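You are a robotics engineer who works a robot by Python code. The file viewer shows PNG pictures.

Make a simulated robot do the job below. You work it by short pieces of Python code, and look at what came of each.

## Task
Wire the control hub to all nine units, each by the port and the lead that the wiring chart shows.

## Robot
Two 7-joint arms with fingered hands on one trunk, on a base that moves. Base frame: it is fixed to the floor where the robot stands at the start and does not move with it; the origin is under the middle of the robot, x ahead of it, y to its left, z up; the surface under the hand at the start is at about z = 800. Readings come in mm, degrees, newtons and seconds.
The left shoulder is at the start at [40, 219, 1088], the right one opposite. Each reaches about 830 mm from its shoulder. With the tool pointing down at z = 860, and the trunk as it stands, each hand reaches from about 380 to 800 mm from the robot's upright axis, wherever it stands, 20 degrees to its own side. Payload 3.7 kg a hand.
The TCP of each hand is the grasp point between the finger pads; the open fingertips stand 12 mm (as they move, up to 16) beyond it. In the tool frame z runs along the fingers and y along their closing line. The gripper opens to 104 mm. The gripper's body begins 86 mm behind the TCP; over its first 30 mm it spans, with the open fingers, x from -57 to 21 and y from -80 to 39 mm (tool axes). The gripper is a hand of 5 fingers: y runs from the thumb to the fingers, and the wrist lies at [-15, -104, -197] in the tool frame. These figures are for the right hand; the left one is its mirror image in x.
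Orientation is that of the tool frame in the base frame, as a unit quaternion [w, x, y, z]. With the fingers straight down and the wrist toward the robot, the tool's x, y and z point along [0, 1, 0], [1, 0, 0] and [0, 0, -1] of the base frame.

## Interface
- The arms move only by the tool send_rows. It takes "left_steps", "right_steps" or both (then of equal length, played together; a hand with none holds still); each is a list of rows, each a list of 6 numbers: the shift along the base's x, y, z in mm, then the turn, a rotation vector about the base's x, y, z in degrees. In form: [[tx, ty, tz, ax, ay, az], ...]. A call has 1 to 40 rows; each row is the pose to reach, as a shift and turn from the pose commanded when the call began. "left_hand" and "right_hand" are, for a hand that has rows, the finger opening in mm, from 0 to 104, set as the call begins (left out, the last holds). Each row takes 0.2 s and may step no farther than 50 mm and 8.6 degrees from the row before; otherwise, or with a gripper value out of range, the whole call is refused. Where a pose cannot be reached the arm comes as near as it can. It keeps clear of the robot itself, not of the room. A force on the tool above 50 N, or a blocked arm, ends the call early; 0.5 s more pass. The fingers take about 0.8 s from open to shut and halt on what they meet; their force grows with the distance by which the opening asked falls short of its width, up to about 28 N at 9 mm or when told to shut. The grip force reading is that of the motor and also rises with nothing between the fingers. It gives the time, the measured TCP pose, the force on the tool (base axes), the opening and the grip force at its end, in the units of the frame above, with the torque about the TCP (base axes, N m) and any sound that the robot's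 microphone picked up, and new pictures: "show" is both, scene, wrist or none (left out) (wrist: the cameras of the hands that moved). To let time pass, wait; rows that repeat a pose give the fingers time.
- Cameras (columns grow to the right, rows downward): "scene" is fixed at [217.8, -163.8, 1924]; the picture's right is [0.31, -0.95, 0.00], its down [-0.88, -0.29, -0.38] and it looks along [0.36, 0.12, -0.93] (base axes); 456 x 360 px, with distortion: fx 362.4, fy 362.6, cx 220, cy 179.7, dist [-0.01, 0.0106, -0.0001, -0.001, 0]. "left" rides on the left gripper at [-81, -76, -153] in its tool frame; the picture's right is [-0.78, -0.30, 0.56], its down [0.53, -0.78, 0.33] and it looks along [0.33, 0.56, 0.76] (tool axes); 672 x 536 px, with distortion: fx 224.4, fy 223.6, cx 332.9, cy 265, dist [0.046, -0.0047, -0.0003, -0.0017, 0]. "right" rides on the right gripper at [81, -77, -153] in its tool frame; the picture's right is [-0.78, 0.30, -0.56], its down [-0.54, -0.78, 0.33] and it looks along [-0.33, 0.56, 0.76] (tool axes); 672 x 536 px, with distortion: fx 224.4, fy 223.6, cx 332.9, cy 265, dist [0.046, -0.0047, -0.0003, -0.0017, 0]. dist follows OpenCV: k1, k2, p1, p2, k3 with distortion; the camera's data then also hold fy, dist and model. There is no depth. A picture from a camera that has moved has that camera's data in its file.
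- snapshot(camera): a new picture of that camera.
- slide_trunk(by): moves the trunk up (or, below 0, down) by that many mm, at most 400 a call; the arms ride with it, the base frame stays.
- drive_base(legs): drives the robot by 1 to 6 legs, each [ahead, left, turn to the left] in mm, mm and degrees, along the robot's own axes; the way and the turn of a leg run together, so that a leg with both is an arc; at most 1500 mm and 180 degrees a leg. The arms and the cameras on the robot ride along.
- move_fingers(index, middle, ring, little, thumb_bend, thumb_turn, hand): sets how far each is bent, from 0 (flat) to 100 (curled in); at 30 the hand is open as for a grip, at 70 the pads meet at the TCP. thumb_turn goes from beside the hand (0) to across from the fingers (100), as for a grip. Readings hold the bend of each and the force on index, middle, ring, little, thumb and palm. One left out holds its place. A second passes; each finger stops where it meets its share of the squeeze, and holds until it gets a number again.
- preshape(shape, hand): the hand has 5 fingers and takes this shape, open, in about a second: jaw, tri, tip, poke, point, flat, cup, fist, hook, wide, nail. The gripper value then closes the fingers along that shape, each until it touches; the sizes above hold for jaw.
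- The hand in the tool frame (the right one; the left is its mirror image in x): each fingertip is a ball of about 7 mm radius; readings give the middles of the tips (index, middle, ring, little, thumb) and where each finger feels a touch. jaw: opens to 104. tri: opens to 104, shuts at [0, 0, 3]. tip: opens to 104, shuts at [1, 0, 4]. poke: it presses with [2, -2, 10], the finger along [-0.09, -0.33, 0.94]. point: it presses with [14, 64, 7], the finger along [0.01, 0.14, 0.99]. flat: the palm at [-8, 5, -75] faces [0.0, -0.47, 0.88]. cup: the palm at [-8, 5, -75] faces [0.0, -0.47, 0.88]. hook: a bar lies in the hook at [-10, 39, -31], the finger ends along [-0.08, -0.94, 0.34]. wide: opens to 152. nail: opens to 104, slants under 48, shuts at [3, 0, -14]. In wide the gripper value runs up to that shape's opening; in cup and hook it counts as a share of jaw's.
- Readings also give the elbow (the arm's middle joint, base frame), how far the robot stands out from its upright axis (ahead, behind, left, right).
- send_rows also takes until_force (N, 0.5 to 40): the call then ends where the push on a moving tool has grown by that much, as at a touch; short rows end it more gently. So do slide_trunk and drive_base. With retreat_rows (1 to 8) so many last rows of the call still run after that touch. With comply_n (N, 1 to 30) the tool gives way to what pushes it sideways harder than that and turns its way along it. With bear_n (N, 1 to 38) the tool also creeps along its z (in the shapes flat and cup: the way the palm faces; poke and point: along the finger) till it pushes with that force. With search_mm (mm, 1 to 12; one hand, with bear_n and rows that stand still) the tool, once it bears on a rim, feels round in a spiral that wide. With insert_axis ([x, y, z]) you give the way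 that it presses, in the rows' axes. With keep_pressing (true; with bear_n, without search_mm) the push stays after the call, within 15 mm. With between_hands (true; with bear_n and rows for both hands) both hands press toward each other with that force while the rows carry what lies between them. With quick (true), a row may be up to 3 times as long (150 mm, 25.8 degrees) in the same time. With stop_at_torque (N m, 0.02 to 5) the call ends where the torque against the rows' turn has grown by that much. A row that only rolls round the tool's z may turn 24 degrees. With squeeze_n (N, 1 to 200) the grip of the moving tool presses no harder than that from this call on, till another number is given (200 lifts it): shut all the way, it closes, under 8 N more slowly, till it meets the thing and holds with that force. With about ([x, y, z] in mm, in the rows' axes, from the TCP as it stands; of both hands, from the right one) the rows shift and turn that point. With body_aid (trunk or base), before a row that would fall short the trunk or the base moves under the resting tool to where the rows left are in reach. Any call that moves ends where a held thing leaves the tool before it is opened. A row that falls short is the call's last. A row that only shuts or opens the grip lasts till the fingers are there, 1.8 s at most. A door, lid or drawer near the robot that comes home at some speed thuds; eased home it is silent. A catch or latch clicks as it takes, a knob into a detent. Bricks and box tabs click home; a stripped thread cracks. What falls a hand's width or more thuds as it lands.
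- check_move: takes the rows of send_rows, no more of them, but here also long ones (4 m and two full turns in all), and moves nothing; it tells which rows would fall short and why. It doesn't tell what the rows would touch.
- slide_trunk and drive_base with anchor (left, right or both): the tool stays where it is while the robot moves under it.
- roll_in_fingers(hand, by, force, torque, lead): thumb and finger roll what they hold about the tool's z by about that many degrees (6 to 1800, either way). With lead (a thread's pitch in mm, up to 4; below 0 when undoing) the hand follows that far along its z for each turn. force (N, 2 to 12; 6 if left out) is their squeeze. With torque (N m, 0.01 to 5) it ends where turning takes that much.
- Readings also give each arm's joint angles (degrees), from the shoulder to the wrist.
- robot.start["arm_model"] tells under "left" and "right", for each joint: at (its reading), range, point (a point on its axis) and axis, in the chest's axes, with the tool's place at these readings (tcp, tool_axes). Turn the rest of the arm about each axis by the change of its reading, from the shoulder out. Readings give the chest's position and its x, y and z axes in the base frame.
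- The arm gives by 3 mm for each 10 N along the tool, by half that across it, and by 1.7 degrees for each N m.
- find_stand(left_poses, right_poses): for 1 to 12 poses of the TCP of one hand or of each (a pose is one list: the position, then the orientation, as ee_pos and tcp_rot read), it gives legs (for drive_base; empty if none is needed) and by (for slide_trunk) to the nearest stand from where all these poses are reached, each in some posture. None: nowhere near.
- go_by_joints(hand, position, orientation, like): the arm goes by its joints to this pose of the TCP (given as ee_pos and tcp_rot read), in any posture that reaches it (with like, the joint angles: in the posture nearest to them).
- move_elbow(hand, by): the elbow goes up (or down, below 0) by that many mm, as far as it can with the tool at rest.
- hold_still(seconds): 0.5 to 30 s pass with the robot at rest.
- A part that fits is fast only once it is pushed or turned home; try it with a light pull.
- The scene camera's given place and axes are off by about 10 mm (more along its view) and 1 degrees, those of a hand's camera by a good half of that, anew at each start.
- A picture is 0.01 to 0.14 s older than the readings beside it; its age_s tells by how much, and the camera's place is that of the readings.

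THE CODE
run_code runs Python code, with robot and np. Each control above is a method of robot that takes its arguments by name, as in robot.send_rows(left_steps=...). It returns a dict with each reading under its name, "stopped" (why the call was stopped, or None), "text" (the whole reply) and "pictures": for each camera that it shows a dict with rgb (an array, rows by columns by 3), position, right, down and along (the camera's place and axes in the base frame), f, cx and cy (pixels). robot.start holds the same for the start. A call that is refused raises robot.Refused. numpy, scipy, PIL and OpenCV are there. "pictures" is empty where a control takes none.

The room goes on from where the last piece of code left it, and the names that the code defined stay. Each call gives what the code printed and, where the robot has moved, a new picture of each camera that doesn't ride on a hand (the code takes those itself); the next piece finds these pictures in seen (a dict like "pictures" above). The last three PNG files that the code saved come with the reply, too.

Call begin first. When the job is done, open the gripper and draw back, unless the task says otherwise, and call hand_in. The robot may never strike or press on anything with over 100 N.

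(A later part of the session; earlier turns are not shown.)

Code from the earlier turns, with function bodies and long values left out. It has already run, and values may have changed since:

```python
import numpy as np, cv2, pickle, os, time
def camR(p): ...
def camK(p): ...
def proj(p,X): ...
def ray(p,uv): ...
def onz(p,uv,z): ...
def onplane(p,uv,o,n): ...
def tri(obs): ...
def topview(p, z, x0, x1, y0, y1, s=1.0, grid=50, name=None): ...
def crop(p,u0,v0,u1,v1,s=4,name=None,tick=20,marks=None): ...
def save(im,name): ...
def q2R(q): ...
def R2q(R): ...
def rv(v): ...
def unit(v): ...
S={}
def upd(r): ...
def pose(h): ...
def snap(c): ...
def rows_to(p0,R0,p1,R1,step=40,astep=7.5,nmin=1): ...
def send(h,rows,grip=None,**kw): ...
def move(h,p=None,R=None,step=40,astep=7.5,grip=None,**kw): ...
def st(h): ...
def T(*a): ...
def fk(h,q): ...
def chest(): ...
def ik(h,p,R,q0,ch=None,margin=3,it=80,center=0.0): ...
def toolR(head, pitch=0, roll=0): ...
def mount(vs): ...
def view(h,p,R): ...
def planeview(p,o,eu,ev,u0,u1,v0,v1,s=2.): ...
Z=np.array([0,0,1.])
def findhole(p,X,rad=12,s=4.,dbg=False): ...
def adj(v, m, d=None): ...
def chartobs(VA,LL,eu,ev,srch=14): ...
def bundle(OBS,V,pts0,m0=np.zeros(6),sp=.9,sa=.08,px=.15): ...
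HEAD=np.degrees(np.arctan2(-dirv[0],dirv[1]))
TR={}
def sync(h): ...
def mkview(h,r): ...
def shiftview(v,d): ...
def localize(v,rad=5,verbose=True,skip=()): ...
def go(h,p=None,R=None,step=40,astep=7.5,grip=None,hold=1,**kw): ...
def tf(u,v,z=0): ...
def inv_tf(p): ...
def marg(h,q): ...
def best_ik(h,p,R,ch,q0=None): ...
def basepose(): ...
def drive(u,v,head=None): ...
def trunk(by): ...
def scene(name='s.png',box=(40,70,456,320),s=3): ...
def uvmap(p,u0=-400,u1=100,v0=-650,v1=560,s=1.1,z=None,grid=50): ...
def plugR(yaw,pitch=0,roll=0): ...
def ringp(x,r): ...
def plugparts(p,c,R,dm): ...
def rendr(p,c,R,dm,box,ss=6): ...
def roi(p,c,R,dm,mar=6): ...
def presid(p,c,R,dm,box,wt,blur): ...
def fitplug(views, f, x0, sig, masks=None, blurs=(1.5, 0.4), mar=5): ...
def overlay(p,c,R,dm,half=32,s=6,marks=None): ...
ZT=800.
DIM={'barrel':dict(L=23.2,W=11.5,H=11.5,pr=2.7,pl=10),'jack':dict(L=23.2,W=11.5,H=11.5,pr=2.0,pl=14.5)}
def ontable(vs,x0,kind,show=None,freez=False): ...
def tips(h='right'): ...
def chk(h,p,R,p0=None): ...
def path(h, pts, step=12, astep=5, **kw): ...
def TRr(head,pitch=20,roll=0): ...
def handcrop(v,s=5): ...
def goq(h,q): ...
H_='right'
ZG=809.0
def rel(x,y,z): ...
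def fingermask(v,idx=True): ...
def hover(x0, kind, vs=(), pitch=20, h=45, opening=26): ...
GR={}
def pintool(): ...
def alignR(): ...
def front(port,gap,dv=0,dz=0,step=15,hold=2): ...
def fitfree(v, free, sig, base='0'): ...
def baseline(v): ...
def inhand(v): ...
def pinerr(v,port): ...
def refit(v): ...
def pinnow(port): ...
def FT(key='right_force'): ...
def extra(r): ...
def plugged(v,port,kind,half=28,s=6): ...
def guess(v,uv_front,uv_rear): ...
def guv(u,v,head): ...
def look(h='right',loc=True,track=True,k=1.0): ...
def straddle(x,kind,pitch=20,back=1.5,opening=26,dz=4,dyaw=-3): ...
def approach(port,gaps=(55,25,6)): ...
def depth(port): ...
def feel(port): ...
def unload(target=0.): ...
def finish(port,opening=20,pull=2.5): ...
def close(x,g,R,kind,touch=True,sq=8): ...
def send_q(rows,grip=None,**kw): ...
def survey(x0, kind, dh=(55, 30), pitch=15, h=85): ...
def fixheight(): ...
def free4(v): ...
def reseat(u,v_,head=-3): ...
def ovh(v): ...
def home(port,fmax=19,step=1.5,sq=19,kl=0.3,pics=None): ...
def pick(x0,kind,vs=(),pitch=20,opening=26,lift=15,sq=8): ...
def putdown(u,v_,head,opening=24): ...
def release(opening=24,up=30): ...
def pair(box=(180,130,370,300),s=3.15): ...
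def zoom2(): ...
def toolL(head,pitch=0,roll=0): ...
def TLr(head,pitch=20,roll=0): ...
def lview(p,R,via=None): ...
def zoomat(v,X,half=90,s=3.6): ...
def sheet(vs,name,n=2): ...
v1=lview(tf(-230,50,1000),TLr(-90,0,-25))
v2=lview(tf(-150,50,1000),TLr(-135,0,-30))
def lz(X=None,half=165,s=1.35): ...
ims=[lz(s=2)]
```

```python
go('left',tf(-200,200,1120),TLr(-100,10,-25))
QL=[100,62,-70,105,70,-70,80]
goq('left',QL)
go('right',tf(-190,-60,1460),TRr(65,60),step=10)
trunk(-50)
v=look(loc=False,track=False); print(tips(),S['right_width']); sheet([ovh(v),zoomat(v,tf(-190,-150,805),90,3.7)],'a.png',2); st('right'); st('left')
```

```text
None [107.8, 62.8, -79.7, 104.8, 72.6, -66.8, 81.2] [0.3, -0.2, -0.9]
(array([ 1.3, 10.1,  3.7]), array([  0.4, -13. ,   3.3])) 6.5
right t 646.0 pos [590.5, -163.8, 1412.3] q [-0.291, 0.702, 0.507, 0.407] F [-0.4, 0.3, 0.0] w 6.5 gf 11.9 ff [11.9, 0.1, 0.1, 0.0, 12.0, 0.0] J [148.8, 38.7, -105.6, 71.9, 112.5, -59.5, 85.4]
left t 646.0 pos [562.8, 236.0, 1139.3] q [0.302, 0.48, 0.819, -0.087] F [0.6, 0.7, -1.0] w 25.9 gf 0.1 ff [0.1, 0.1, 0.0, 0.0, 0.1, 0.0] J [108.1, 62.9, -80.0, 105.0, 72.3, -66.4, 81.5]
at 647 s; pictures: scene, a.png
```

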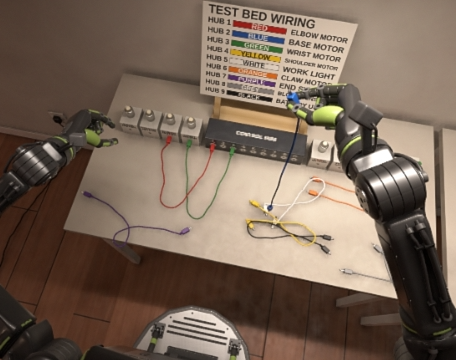

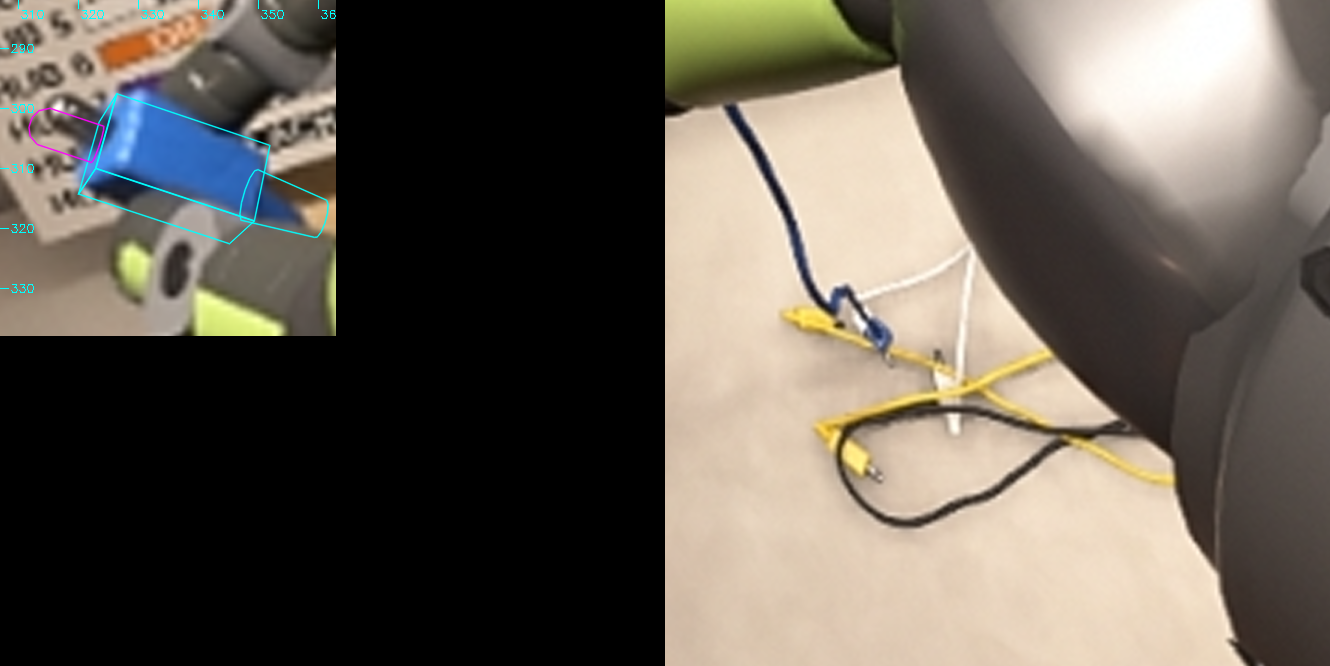

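```python
def drive_slow(u,v_):
    b,h=basepose(); d_=rv([0,0,-h])@(tf(u,v_)-b)
    r=upd(robot.drive_base(legs=[[float(d_[0]),float(d_[1]),0]],until_force=20)); sync('left');sync('right'); print(r['stopped'],inv_tf(basepose()[0]),inv_tf(TR['right'][0]))
go('right',tf(-190,-60,1435),TRr(65,60),step=10)
drive_slow(-715,560)
ok=path('right',[(tf(-130,490,1400),TRr(60,60))],step=6)
upd(robot.hold_still(seconds=2))
v=look(loc=False,track=False); sheet([v,look('left',loc=False)],'a.png',2); st('right'); print(S['stands out'])
```

```text
None [-709.93  560.98    0.  ] [-165.17  405.47 1432.5 ]
right t 665.4 pos [590.6, 385.4, 1400.4] q [-0.274, 0.726, 0.476, 0.415] F [0.6, 0.2, -0.9] w 7.8 gf 11.8 ff [11.6, 0.1, 0.1, 0.0, 11.6, 0.0] J [146.5, 25.8, -107.8, 67.3, 107.0, -56.0, 97.3]
[603.0, 379.0, 563.0, 415.0]
at 665 s; pictures: scene, a.png
```

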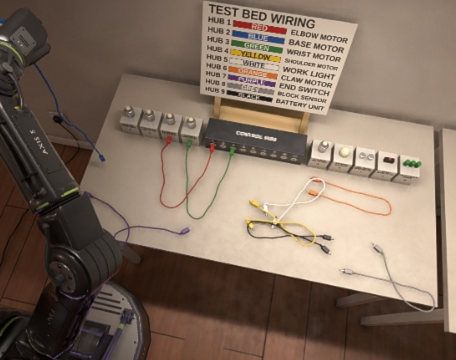

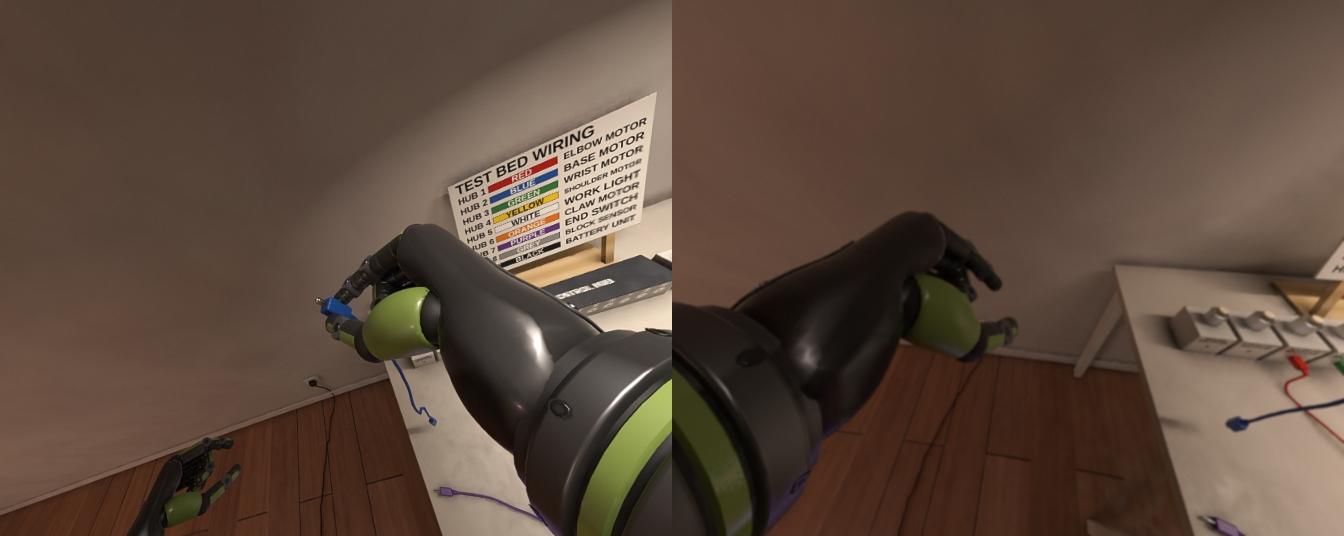

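```python
print(inv_tf(tri([(v,(433,422)),(scene(None),(102.5,158))])[0]))
ok=path('right',[(tf(-130,490,1365),None),(tf(-150,440,1325),None),(tf(-180,360,1240),TRr(45,55))],step=7)
ims=[pair((60,90,250,260))]
ok=path('right',[(tf(-190,250,1110),TRr(20,45)),(tf(-170,130,980),TRr(0,35))],step=9)
ims.append(pair((60,90,250,260))); sheet(ims,'a.png',1); st('right')
```

```text
[-136.84  465.83  868.64]
right t 683.1 pos [593.7, 26.4, 982.2] q [-0.018, 0.953, 0.052, 0.299] F [0.3, -0.1, 0.2] w 7.1 gf 12.2 ff [11.4, 0.1, 0.0, 0.0, 11.3, 0.0] J [117.6, 63.6, -118.5, 107.4, 51.4, -87.3, 146.1]
at 683 s; pictures: scene, a.png
```

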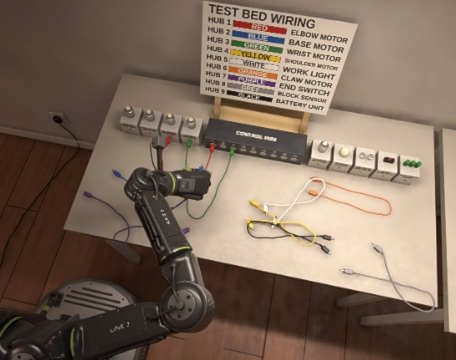

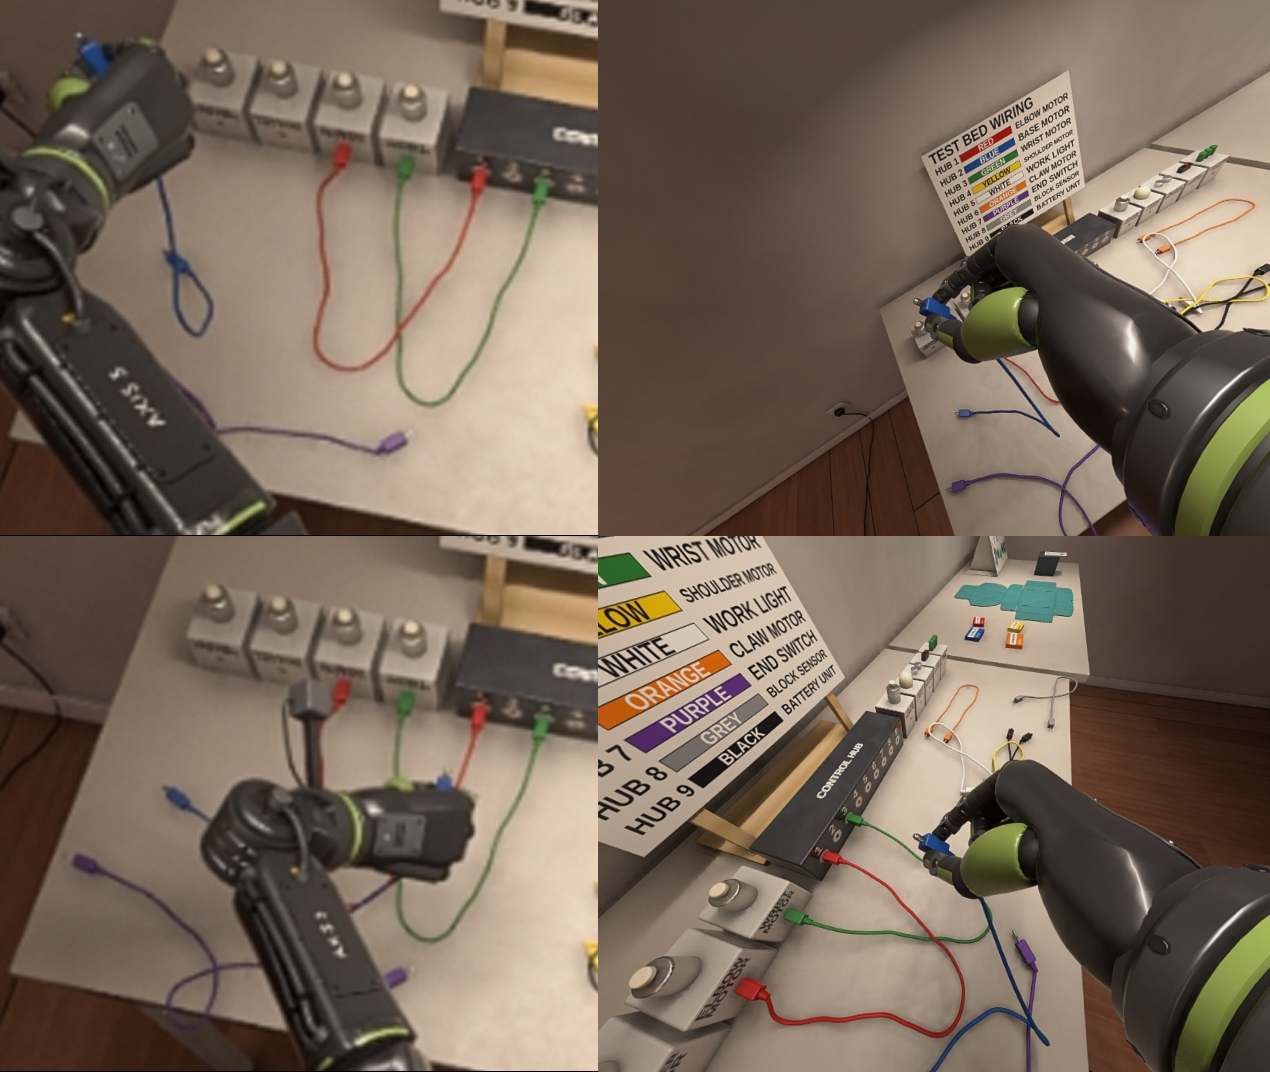

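```python
def regrip(kind,opening=19):
    send(H_,[[0]*6]*5,opening); send(H_,[[0,0,3,0,0,0]]*2); v=look()
    c=v['tp']+v['tR']@GR['c0']; a=v['tR']@GR['R0'][:,0]; x0=[c[0],c[1],np.degrees(np.arctan2(a[1],a[0]))]
    f=lambda y,p:(np.array([y[0],y[1],ZT+6]),plugR(y[2]),DIM[kind])
    x,e=fitplug([v],f,x0,[3,3,10],masks=[fingermask(v)],blurs=(2.5,1.2,.4)); ims=[overlay(v,*f(x,v),half=28)]
    print('  regrip fit',x-x0,round(e,1))
    if np.linalg.norm((x-x0)[:2])>5 or abs((x-x0)[2])>14: sheet(ims,'p.png',4); return False
    R=toolR(x[2]-3,20); g=np.array([x[0],x[1],ZG])-plugR(x[2])[:,0]*1.5
    im=close(x,g,R,kind)
    if im is None: sheet(ims,'p.png',4); return False
    ims.append(im); fixheight()
    go(H_,TR[H_][0]+Z*15,None,step=6,hold=1); v=look(k=.5); ims.append(baseline(v)); sheet(ims,'p.png',4)
    return S['right_finger forces'][0]>4
ok=path('right',[(tf(-110,123,880),TRr(-5,22))],step=9)
drive_slow(-665,480)
b_=inv_tf(TR['right'][0]); print(b_)
ok=path('right',[(tf(-100,121,860),TRr(-8,20))],step=8); v=look(); sheet([v],'a.png',1); save(uvmap(v,-300,20,-50,400,2),'b.png')
```

```text
None [-664.33  481.78    0.  ] [-65.75  42.72 879.8 ]
[-65.75  42.72 879.8 ]
at 692 s; pictures: scene, a.png, b.png
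```

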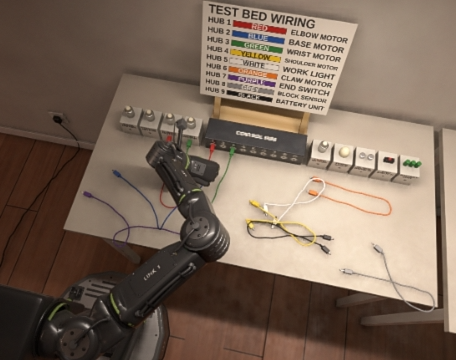

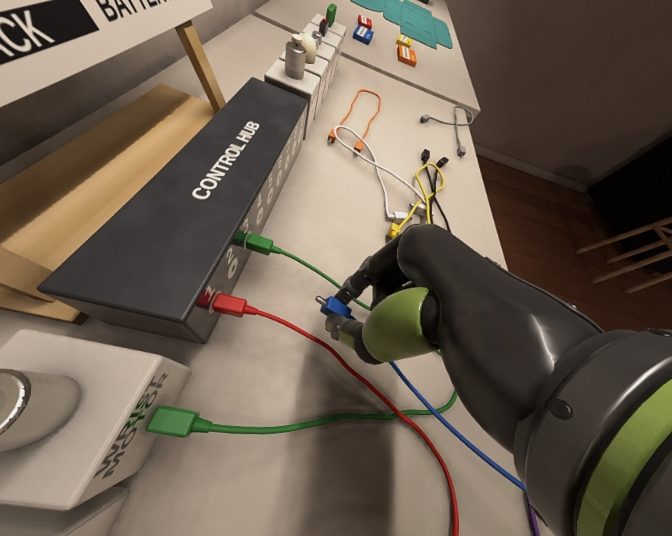

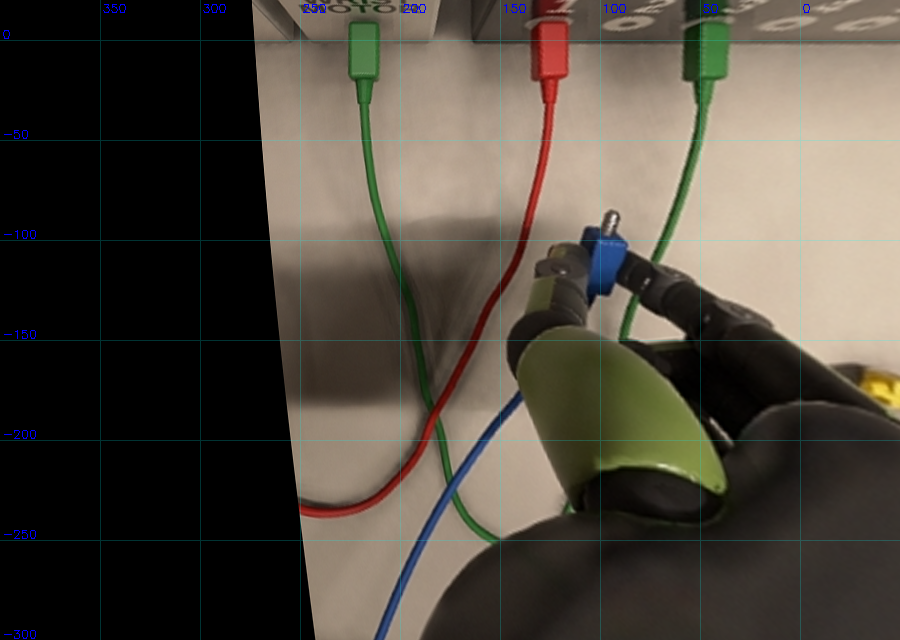

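```python
v=putdown(-140,127,-15); im=ovh(v)
ok=regrip('barrel'); print(ok); st('right'); sheet([im],'a.png',1)
```

```text
put z 810.2392740739624
  regrip fit [ -0.85  -0.01 -28.83] 7.6
False
right t 700.2 pos [621.5, 24.7, 818.7] q [0.011, 0.982, -0.073, 0.172] F [-0.8, 0.3, 0.1] w 17.9 gf 0.1 ff [0.0, 0.0, 0.1, 0.0, 0.0, 0.1] J [97.3, 42.2, -119.7, 94.0, 63.4, -93.3, 166.6]
at 700 s; pictures: scene, p.png, a.png
```

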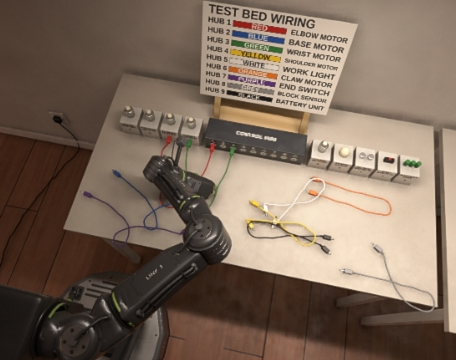

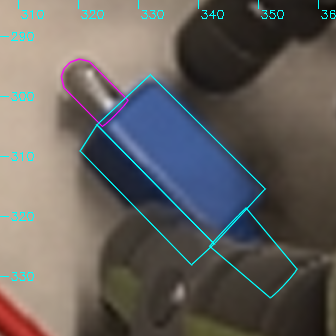

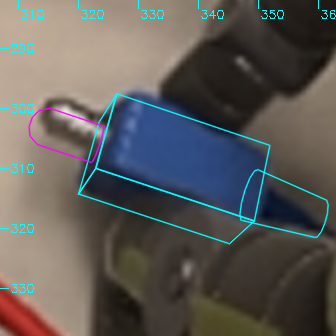

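```python
go('right',TR['right'][0]+Z*45,None,step=10)
b,h=basepose(); d_=rv([0,0,-h])@(tf(-700,620)-b)
r=upd(robot.drive_base(legs=[[float(d_[0]),float(d_[1]),0]],anchor='right')); sync('left');sync('right'); print(r['stopped'],inv_tf(basepose()[0]),inv_tf(TR['right'][0])); st('right')
v=look(); x0=guv(-141,126,-42); x,ims=ontable([v],x0,'barrel'); sheet(ims,'a.png',1)
print(x[2]-HEAD,best_ik('right',[x[0],x[1],812],toolR(x[2]-3,20),chest(),S['right_joint angles'])[:2], chk('right',np.array([x[0],x[1],812]),toolR(x[2]-3,20)))
```

```text
None [-701.93  620.35    0.  ] [-141.67  123.47  859.6 ]
right t 705.5 pos [620.3, 22.9, 859.6] q [0.011, 0.982, -0.073, 0.172] F [0.7, 0.1, 0.3] w 17.9 gf 0.0 ff [0.1, 0.1, 0.0, 0.0, 0.0, 0.0] J [102.4, 52.0, -120.6, 79.1, 61.8, -84.2, 143.1]
  plug [624.    26.73 -34.55 805.95] err 13.0
-41.078137981727586 (np.float64(11.486651674122456), array([  76.55,   37.95,  -84.04,   50.94,   47.96, -103.51,  151.35])) every row is in reach
at 706 s; pictures: scene, a.png
```

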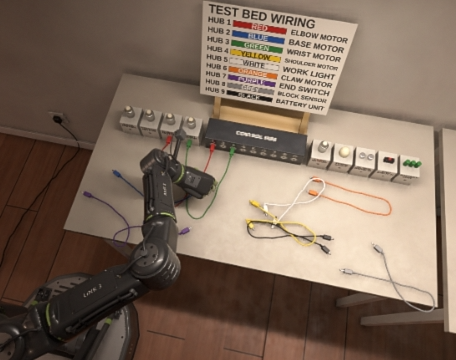

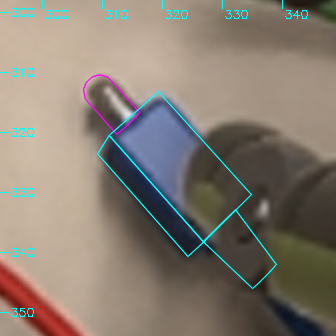

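```python
ok=pick(x[:3],'barrel',[],opening=23); print(ok); st('right')
if ok:
    path('right',[(tf(-125,112,860),TRr(-20,20)),(tf(-100,102,852),TRr(-3,20))],step=8)
    b,h=basepose(); d_=rv([0,0,-h])@(tf(-660,480)-b)
    r=upd(robot.drive_base(legs=[[float(d_[0]),float(d_[1]),0]],anchor='right')); sync('left');sync('right'); print(r['stopped'],inv_tf(basepose()[0]),inv_tf(TR['right'][0]))
    look()
    ims=approach('h2',(55,22,6)); print(tips(), GR['R'][:,0]); sheet(ims,'a.png',4); st('right')
```

```text
plug [624.3   26.68 -35.45 806.11] err 8.7
  straddle: plug moved by [-1.08 -0.23] err 7.7 hand off [-2.12 -0.58  0.8 ] ff [0.1, 0.1, 0.0, 0.0, 0.0, 0.0]
  touch z 808.8 ff [0.1, 0.0, 0.1, 0.0, 0.4, 0.0]
  closed w 7.6 ff [3.0, 0.1, 0.0, 0.1, 3.0, 0.1] plug [623.88  26.71 -33.35] in tool [ 1.24 -2.    7.22] [ 0.93 -0.09  0.34] err 8.2 tips (array([0.6, 9.3, 4.7]), array([  0.8, -14.8,   3.1]))
  height fix -0.0
  baseline [-0.02  0.08 -2.27] 7.5 c [ 1.2  -2.    7.25] axis [ 0.94 -0.05  0.34] off-normal deg -2.0 -3.6
False
right t 715.9 pos [620.6, 27.6, 829.5] q [0.059, 0.929, -0.326, 0.166] F [0.5, 0.1, 0.5] w 7.6 gf 3.4 ff [3.0, 0.1, 0.0, 0.0, 3.0, 0.0] J [91.2, 37.6, -114.8, 53.9, 71.7, -96.0, 158.7]
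at 716 s; pictures: scene, p.png
```

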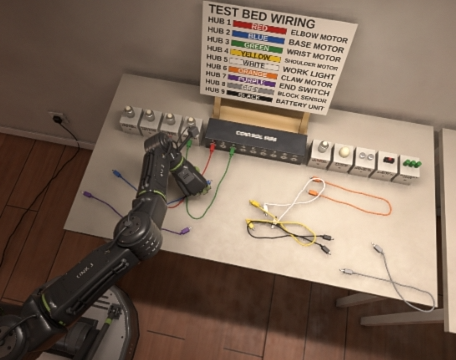

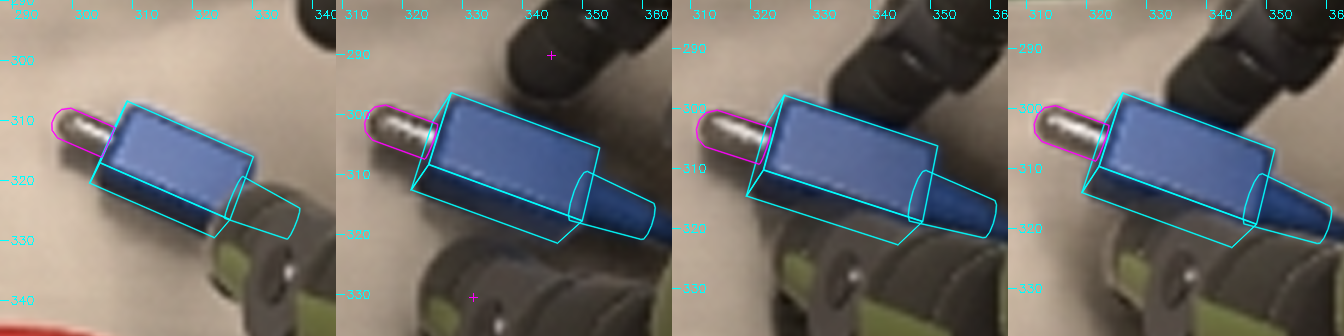

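```python
for sq in [9,8]:
    r=send('right',[[0]*6]*5,0,squeeze_n=sq); print(S['right_finger forces'],S['right_width'],tips(),extra(r))
v=look(k=.5); sheet([ovh(v)],'a.png',1)
```

```text
[3.4, 0.0, 0.0, 0.0, 3.3, 0.0] 9.4 (array([ 0.4, 10.4,  4. ]), array([  1.1, -13.9,   2.9])) []
[3.4, 0.0, 0.0, 0.1, 3.4, 0.1] 9.4 (array([ 0.4, 10.4,  4. ]), array([  1.1, -13.9,   2.9])) []
at 718 s; pictures: scene, a.png
```

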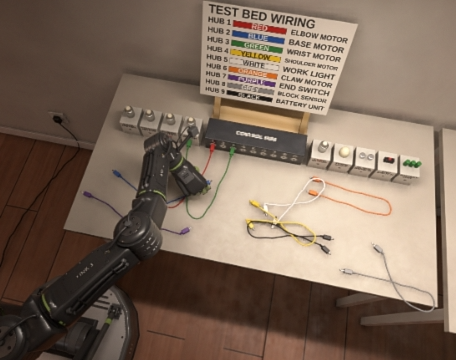

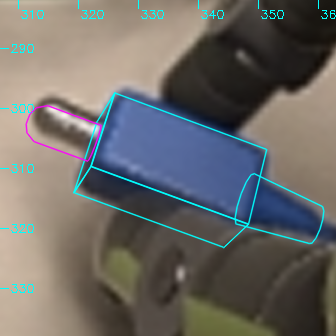

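```python
go('right',TR['right'][0]-Z*11,None,step=4)
r=send_q([[0,0,-i*.8,0,0,0] for i in range(1,14)],until_force=2.0); look()
ok=regrip('barrel',opening=18); print(ok); st('right')
```

```text
regrip fit [-0.68  0.25 -2.8 ] 8.0
  touch z 808.8 ff [0.0, 0.0, 0.0, 0.1, 2.1, 0.0]
  closed w 7.4 ff [6.9, 0.1, 0.1, 0.0, 9.0, 0.1] plug [622.9   27.17 -38.23] in tool [ 0.98 -0.02  6.63] [ 0.94 -0.05  0.33] err 8.4 tips (array([ 0.9, 10.8,  3.7]), array([  0.7, -11.9,   2.8]))
  height fix -0.5
  baseline [-0.14 -0.02 -0.4 ] 7.1 c [0.61 0.23 7.04] axis [ 0.94 -0.04  0.33] off-normal deg -0.9 -2.6
True
right t 731.4 pos [620.4, 28.1, 825.9] q [0.061, 0.923, -0.345, 0.158] F [-0.9, 0.0, -1.0] w 9.5 gf 3.5 ff [4.2, 0.0, 0.0, 0.0, 4.3, 0.0] J [89.6, 36.0, -113.0, 50.0, 71.9, -97.4, 158.3]
at 731 s; pictures: scene, p.png
```

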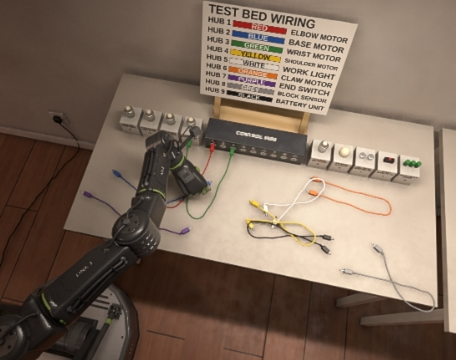

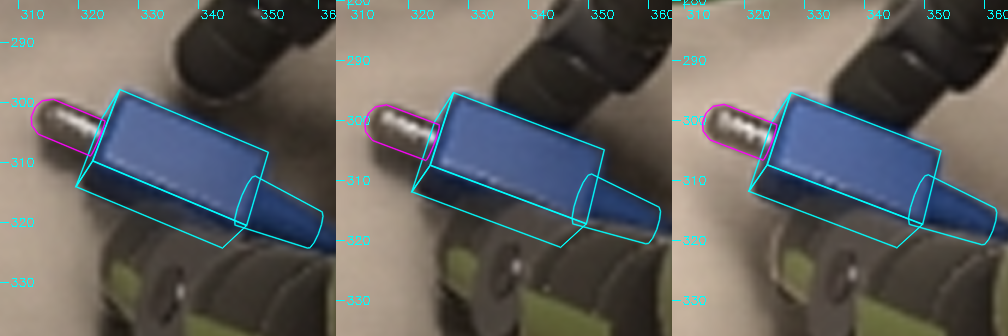

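```python
go('right',TR['right'][0]-Z*8,None,step=4)
ims=[]
for g_,sq in [(4,9),(0,9),(0,200),(0,8)]:
    r=send('right',[[0]*6]*5,g_,squeeze_n=sq); print(g_,sq,S['right_finger forces'],S['right_width'],S['right_grip_force'],tips(),S['right_touch'],extra(r)); v=look(k=.5); ims.append(ovh(v))
    if sq==9 and S['right_finger forces'][0]>7 and g_==0: break
sheet(ims,'a.png',4)
```

```text
4 9 [4.1, 0.0, 0.0, 0.0, 4.2, 0.0] 9.6 4.1 (array([ 0.9, 10.8,  3.7]), array([  0.7, -12.3,   2.4])) [[0.8, 5.7, 3.2], None, None, None, [0.0, -6.1, 3.3]] []
0 9 [4.1, 0.0, 0.0, 0.1, 4.3, 0.1] 9.6 3.9 (array([ 0.9, 10.8,  3.7]), array([  0.7, -12.3,   2.4])) [[1.4, 6.4, 4.3], None, None, None, [0.4, -6.5, 2.8]] []
0 200 [11.9, 0.1, 0.0, 0.0, 12.0, 0.0] 6.7 12.2 (array([ 1.2, 10.1,  4.2]), array([  0.7, -12.3,   2.4])) [[1.0, 5.5, 3.9], None, None, None, [-0.4, -7.3, 3.8]] []
0 8 [4.2, 0.1, 0.0, 0.1, 4.3, 0.0] 6.7 3.7 (array([ 0.8, 10.7,  4.6]), array([  0.7, -13.5,   3.4])) [[1.1, 5.7, 3.9], None, None, None, [-0.1, -7.9, 2.6]] []
at 737 s; pictures: scene, a.png
```

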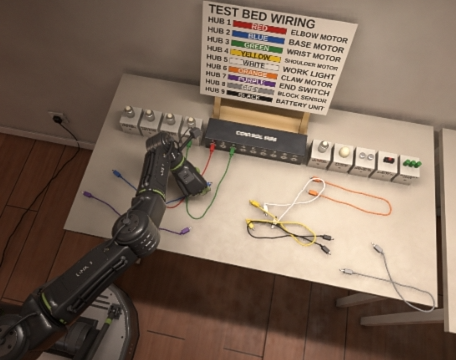

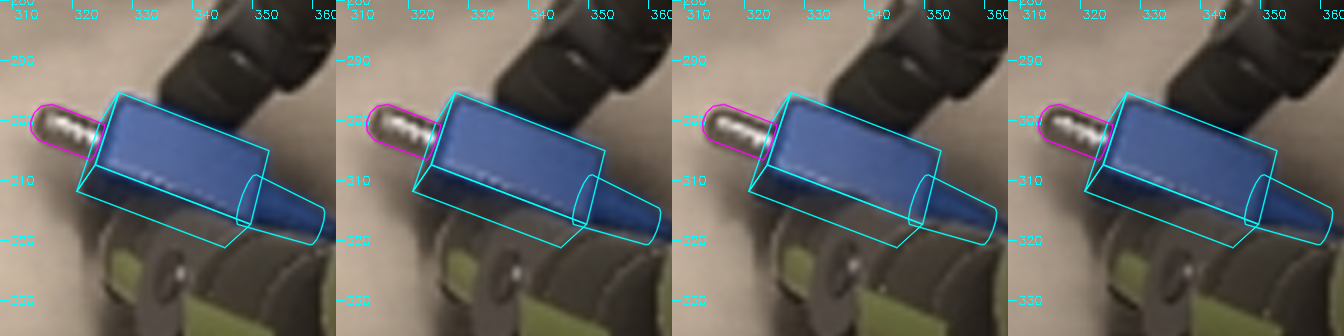

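```python
SQ=[8]
def setsq(t):
    for i in range(3):
        f=(S['right_finger forces'][0]+S['right_finger forces'][4])/2
        if abs(f-t)<0.2*t: break
        req=float(np.clip(min(SQ[0],28)*t/max(f,1),4,28)); req=200 if req>=28 else req
        if req==SQ[0]: break
        SQ[0]=req; send(H_,[[0]*6]*4,0,squeeze_n=req)
    print('  squeeze asked',SQ[0],'got',S['right_finger forces'][0],S['right_finger forces'][4])
def anchor_drive(u,v_):
    b,h=basepose(); d_=rv([0,0,-h])@(tf(u,v_)-b)
    r=upd(robot.drive_base(legs=[[float(d_[0]),float(d_[1]),0]],anchor='right')); sync('left');sync('right'); print('  base',r['stopped'],inv_tf(basepose()[0]),'hand',inv_tf(TR['right'][0]))
setsq(8)
path('right',[(tf(-130,118,855),TRr(-25,20)),(tf(-100,102,852),TRr(-3,20))],step=8)
anchor_drive(-660,480); look()
ims=approach('h2',(55,22,6)); print(tips(), GR['R'][:,0]); st('right')
e,r=feel('h2')
vv=look(loc=False); ims.append(ovh(vv)); sheet(ims,'a.png',4)
```

```text
squeeze asked 15.058823529411764 got 6.7 6.7
  base None [-656.87  477.51    0.  ] hand [-96.88 100.53 853.5 ]
  refit [ 0.65  0.73 -1.88] 10.5
  gap 55 pin [-54.92   0.63   0.74] F [ 0.18 -0.35 -0.01]
  refit [ 0.47  0.86 -0.38] 11.0
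  gap 22 pin [-22.03   1.33  -0.36] F [ 0.54 -0.03 -0.07]
  gap 6 pin [-4.74 -0.13  0.27] F [-0.03  0.37  0.05]
(array([ 0.8, 10.7,  4.6]), array([  0.3, -12.2,   2.9])) [ 0.94 -0.04  0.33]
right t 749.1 pos [735.7, 12.7, 843.5] q [-0.004, 0.984, 0.041, 0.172] F [0.4, 0.5, 0.3] w 7.0 gf 6.6 ff [7.4, 0.1, 0.0, 0.1, 7.6, 0.0] J [94.4, 36.6, -113.4, 71.1, 59.0, -82.2, 139.7]
  stopped: stopped in row 12 (right hand): the force on the tool changed by as much as was asked; the commanded pose now lies on the row's line, as far along as the tool got
  felt [ 5.34 -1.92 -0.94] [-1.89  0.22 -0.9 ] []
at 753 s; pictures: scene, a.png
```

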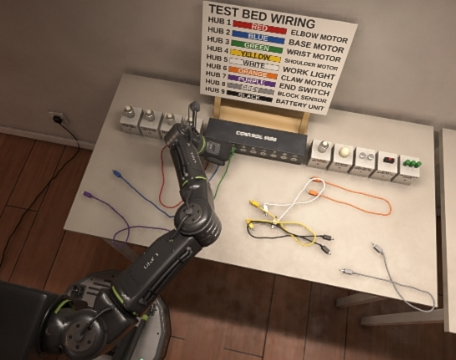

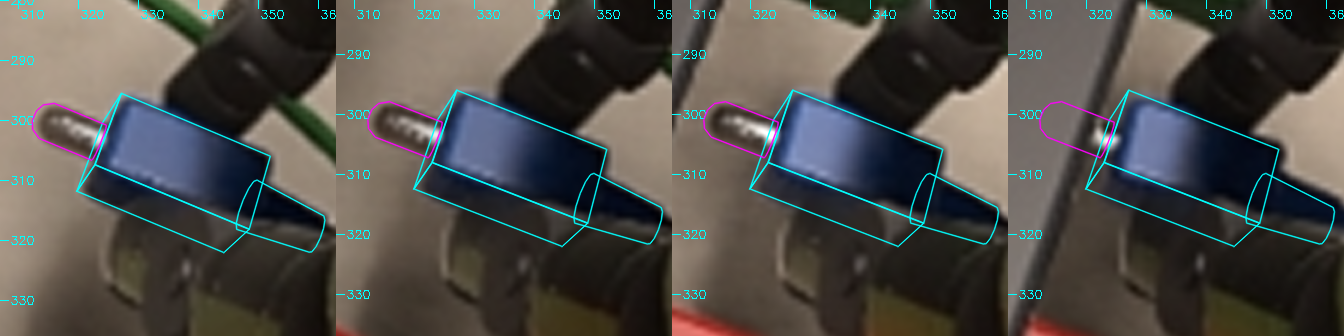

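```python
def homesq():
    f=(S['right_finger forces'][0]+S['right_finger forces'][4])/2
    req=19*min(SQ[0],28)/max(f,1); return 200 if req>=28 else float(req)
ok=home('h2',sq=homesq(),pics=True); print(S['right_finger forces'])
if ok:
    va,im=finish('h2',opening=18); sheet([im],'a.png',4)
    go('right',tf(-190,330,950),TRr(70,15)); vb=look(); 
    save(uvmap(vb,-400,20,50,540,1.7),'b.png')
```

```text
home 6.4:3.7(-0.1,0.1|-1.6) 6.4:4.8(0.8,0.1|-2.3) 6.8:7.0(-0.1,1.3|-2.3) 8.4:9.0(-0.2,0.6|-2.3) 8.7:10.7(-0.6,1.8|-1.2) 9.9:8.4(-0.9,1.1|0.8)['heard: snap'] 10.2:8.9(-1.1,0.0|0.8) 12.1:11.7(-1.3,-0.4|-0.8) | lat [ 1.14 -0.98]
[20.0, 0.1, 0.1, 0.0, 18.5, 0.0]
  unloaded [-1.97 -1.15  0.23] [ 9.89  0.63 -0.53]
  pull [ 2.08 -0.49  0.02] [ 9.31 -0.2  -2.07]
  open 16.8 [0.0, 0.1, 0.1, 0.0, 1.5, 0.0] [-0.69 -0.64  0.32] []
at 781 s; pictures: scene, h.png, a.png, b.png
```

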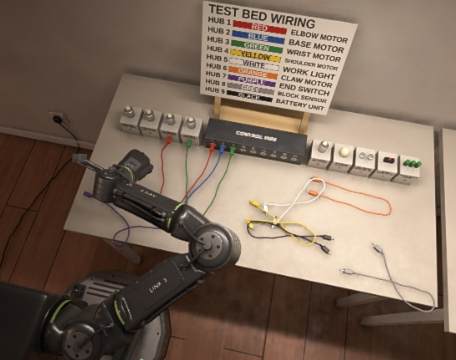

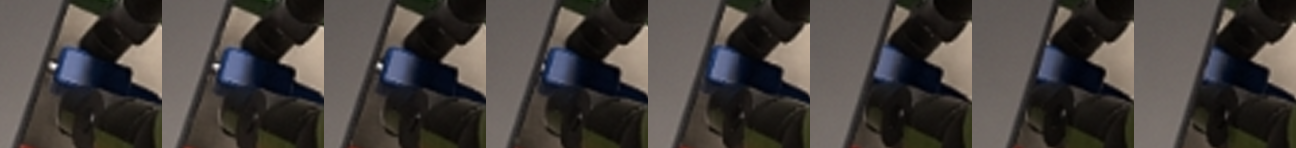

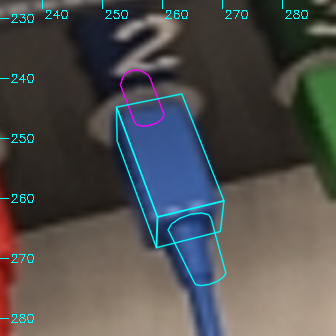

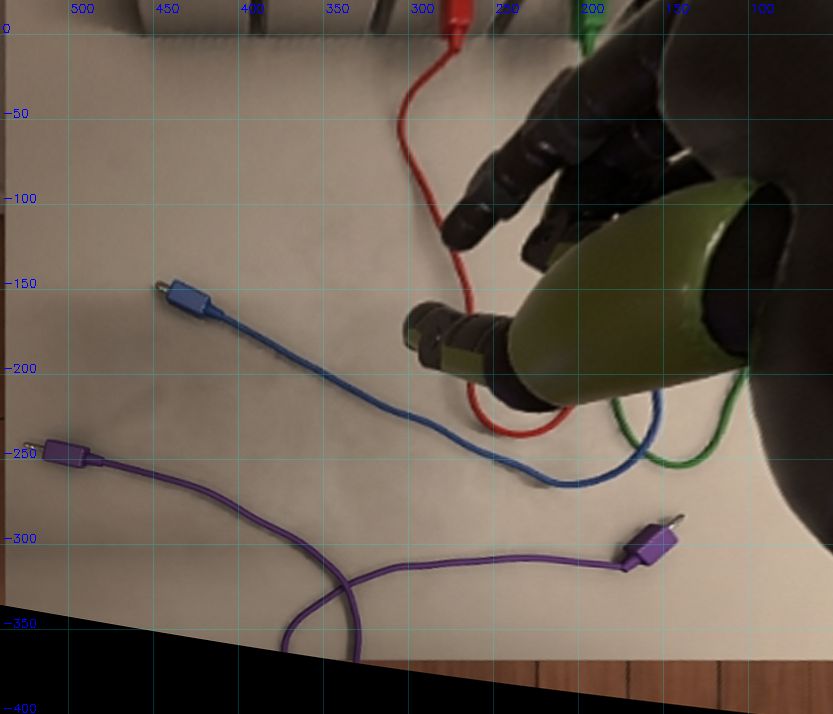

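```python
def pick(x0,kind,vs=(),pitch=20,opening=26,lift=15,sq=8):
    x,ims,v=hover(x0,kind,vs,pitch,opening=opening)
    if np.linalg.norm(x[:2]-np.array(x0[:2]))>6 or abs(x[2]-x0[2])>12: print('  fit far from the guess'); sheet(ims,'p.png',4); return False
    g,R,im=straddle(x,kind,pitch,opening=opening); ims=[ims[-1],im]
    if max(S['right_finger forces'])>1: sheet(ims,'p.png',4); return False
    SQ[0]=sq; im=close(x,g,R,kind,sq=sq)
    if im is None: sheet(ims,'p.png',4); return False
    ims.append(im); fixheight()
    go(H_,TR[H_][0]+Z*lift,None,step=6,hold=1); setsq(sq); v=look(k=.5); ims.append(baseline(v)); sheet(ims,'p.png',4)
    return S['right_finger forces'][0]>4
def plug_in(port,opening=20,gaps=(55,22,6)):
    setsq(8)
    ims=approach(port,gaps); print('  axis in tool',GR['R'][:,0],tips())
    e,r=feel(port); vv=look(loc=False); ims.append(ovh(vv))
    if e[0]<2.8: print('  NOT IN THE HOLE'); sheet(ims,'a.png',5); return None
    ok=home(port,sq=homesq())
    if not ok: sheet(ims,'a.png',5); return None
    va,im=finish(port,opening=opening); ims.append(im); sheet([cv2.resize(i,None,fx=.8,fy=.8,interpolation=cv2.INTER_AREA) for i in ims],'a.png',5); return va
drive(-660,590)
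x,ims,vs=survey(guv(-157,430,62),'barrel',dh=(35,-25))
ok=pick(x[:3],'barrel',vs); print(ok)
if ok:
    path('right',[(tf(-150,420,920),TRr(50,32)),(tf(-110,415,990),TRr(25,40)),(tf(-95,424,885),TRr(0,22))],step=12)
    scene(); va=plug_in('base')
```

```text
base [-658.97  583.23] 5.7
  plug [571.56 324.35  69.54 805.39] err 6.0
  plug [571.69 324.34  69.33 805.38] err 5.5
  straddle: plug moved by [ 0.24 -0.79] err 4.3 hand off [ 0.6  -2.08 -0.39] ff [0.0, 0.0, 0.0, 0.0, 0.0, 0.1]
  touch z 809.3 ff [0.0, 0.1, 0.1, 0.0, 0.5, 0.0]
  closed w 6.8 ff [8.0, 0.1, 0.1, 0.0, 8.1, 0.0] plug [572.24 324.62  68.72] in tool [ 1.46 -0.76  8.24] [ 0.94 -0.04  0.34] err 4.9 tips (array([0.9, 9.6, 5. ]), array([  0.2, -13.5,   2.8]))
  height fix 0.8
  squeeze asked 8 got 8.1 8.1
  baseline [-0.58  0.53  0.26] 5.7 c [ 1.27 -1.63  7.27] axis [ 0.94 -0.05  0.34] off-normal deg 0.9 -4.5
True
  squeeze asked 8 got 7.5 7.4
  refit [ 0.22  0.31 -1.85] 9.4
  gap 55 pin [-55.66   0.98  -0.77] F [ 0.15 -0.56 -0.31]
  refit [ 0.25  0.33 -1.92] 9.7
  gap 22 pin [-21.98  -0.46  -0.08] F [ 0.44 -0.54 -0.03]
  gap 6 pin [-5.44 -0.02  0.93] F [ 0.01  0.12 -0.13]
  axis in tool [ 0.94 -0.01  0.34] (array([0.8, 9.3, 5. ]), array([  0.2, -13.8,   3.2]))
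  stopped: stopped in row 12 (right hand): the force on the tool changed by as much as was asked; the commanded pose now lies on the row's line, as far along as the tool got
  felt [ 5.54 -0.2  -0.74] [-2.18 -1.46 -1.  ] []
  home 5.4:2.5(-1.9,-0.1|-0.2) 6.7:4.6(-2.6,0.3|-0.2) 7.6:7.3(-2.0,0.7|-0.2) 8.4:8.5(-2.4,0.8|-1.1) 11.8:9.4(-2.8,1.3|-0.7) 11.0:8.3(-1.8,0.2|-0.7)['heard: snap'] 12.3:11.9(-1.4,0.6|-0.7) | lat [-0.27 -0.96]
  unloaded [-0.29 -0.45  0.09] [11.6  -0.31 -1.48]
  pull [ 2.27 -0.65 -0.23] [10.64 -0.33 -1.24]
  open 20.9 [0.0, 0.0, 0.1, 0.0, 0.0, 0.0] [-0.3  -0.12  0.25] []
at 828 s; pictures: scene, p.png, s.png, a.png
```

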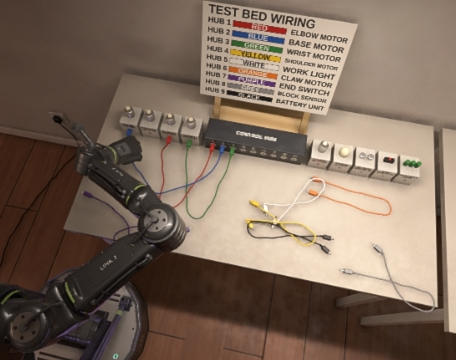

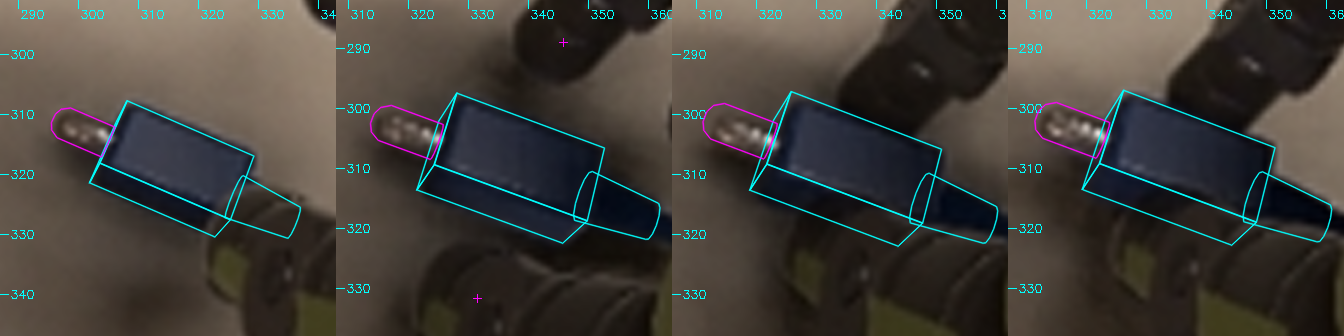

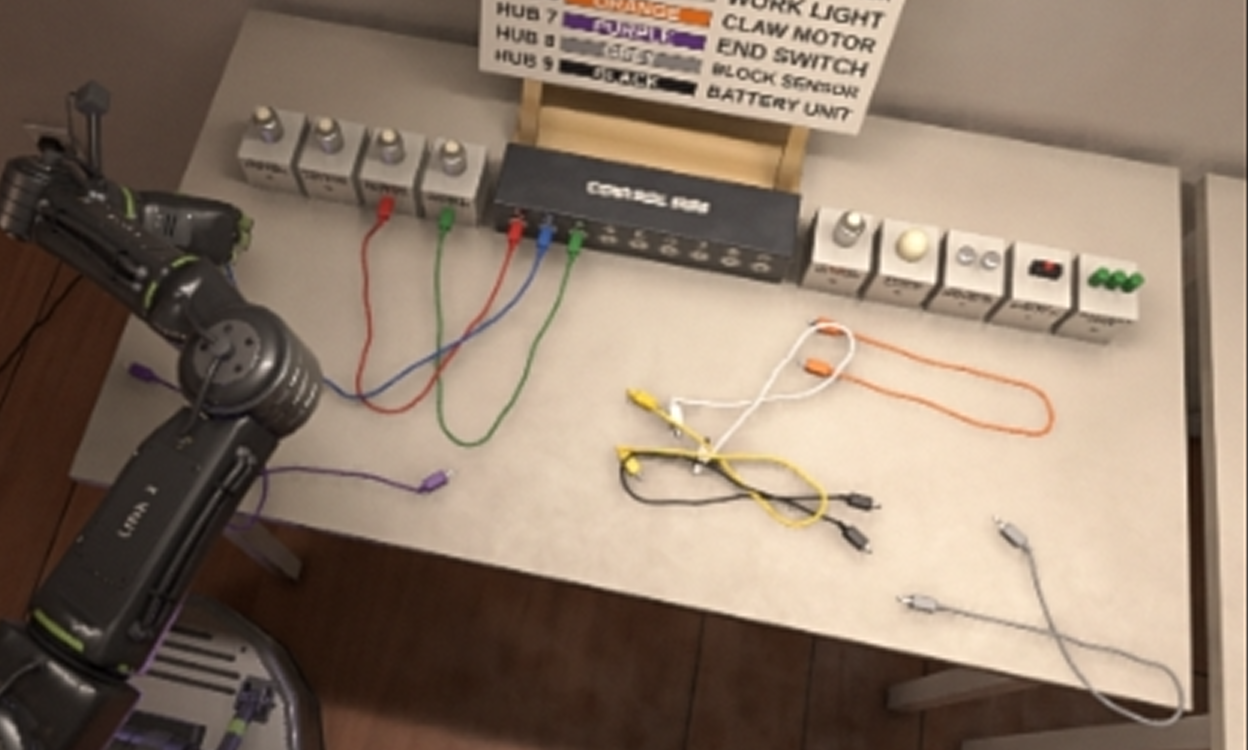

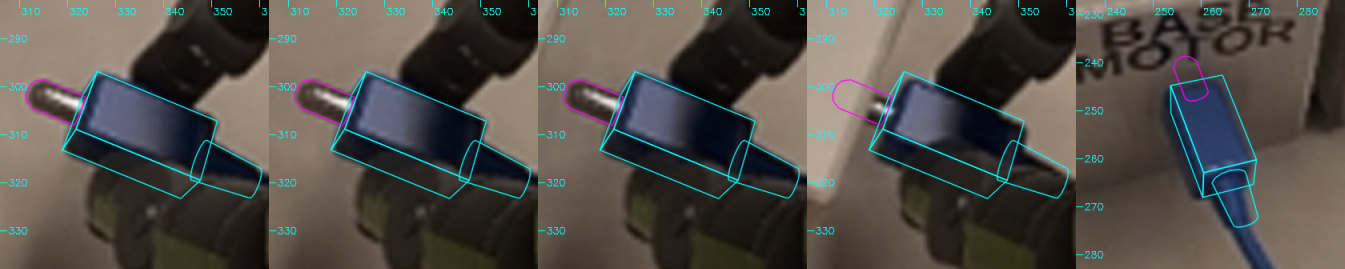

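```python
go('right',tf(-190,300,960),TRr(70,15))
drive(-720,130)
PV=[]
for p,R in [(tf(-200,-190,900),TRr(90,0)),(tf(-170,-130,890),TRr(60,5)),(tf(-260,-120,900),TRr(150,0)),(tf(-200,-280,900),TRr(100,0))]:
    go('right',p,R,hold=2); PV.append(look())
sheet([uvmap(v,-330,-20,-290,30,2.1,z=808) for v in PV],'a.png',2)
```

```text
base [-717.01  130.39] 6.2
at 841 s; pictures: scene, a.png
```

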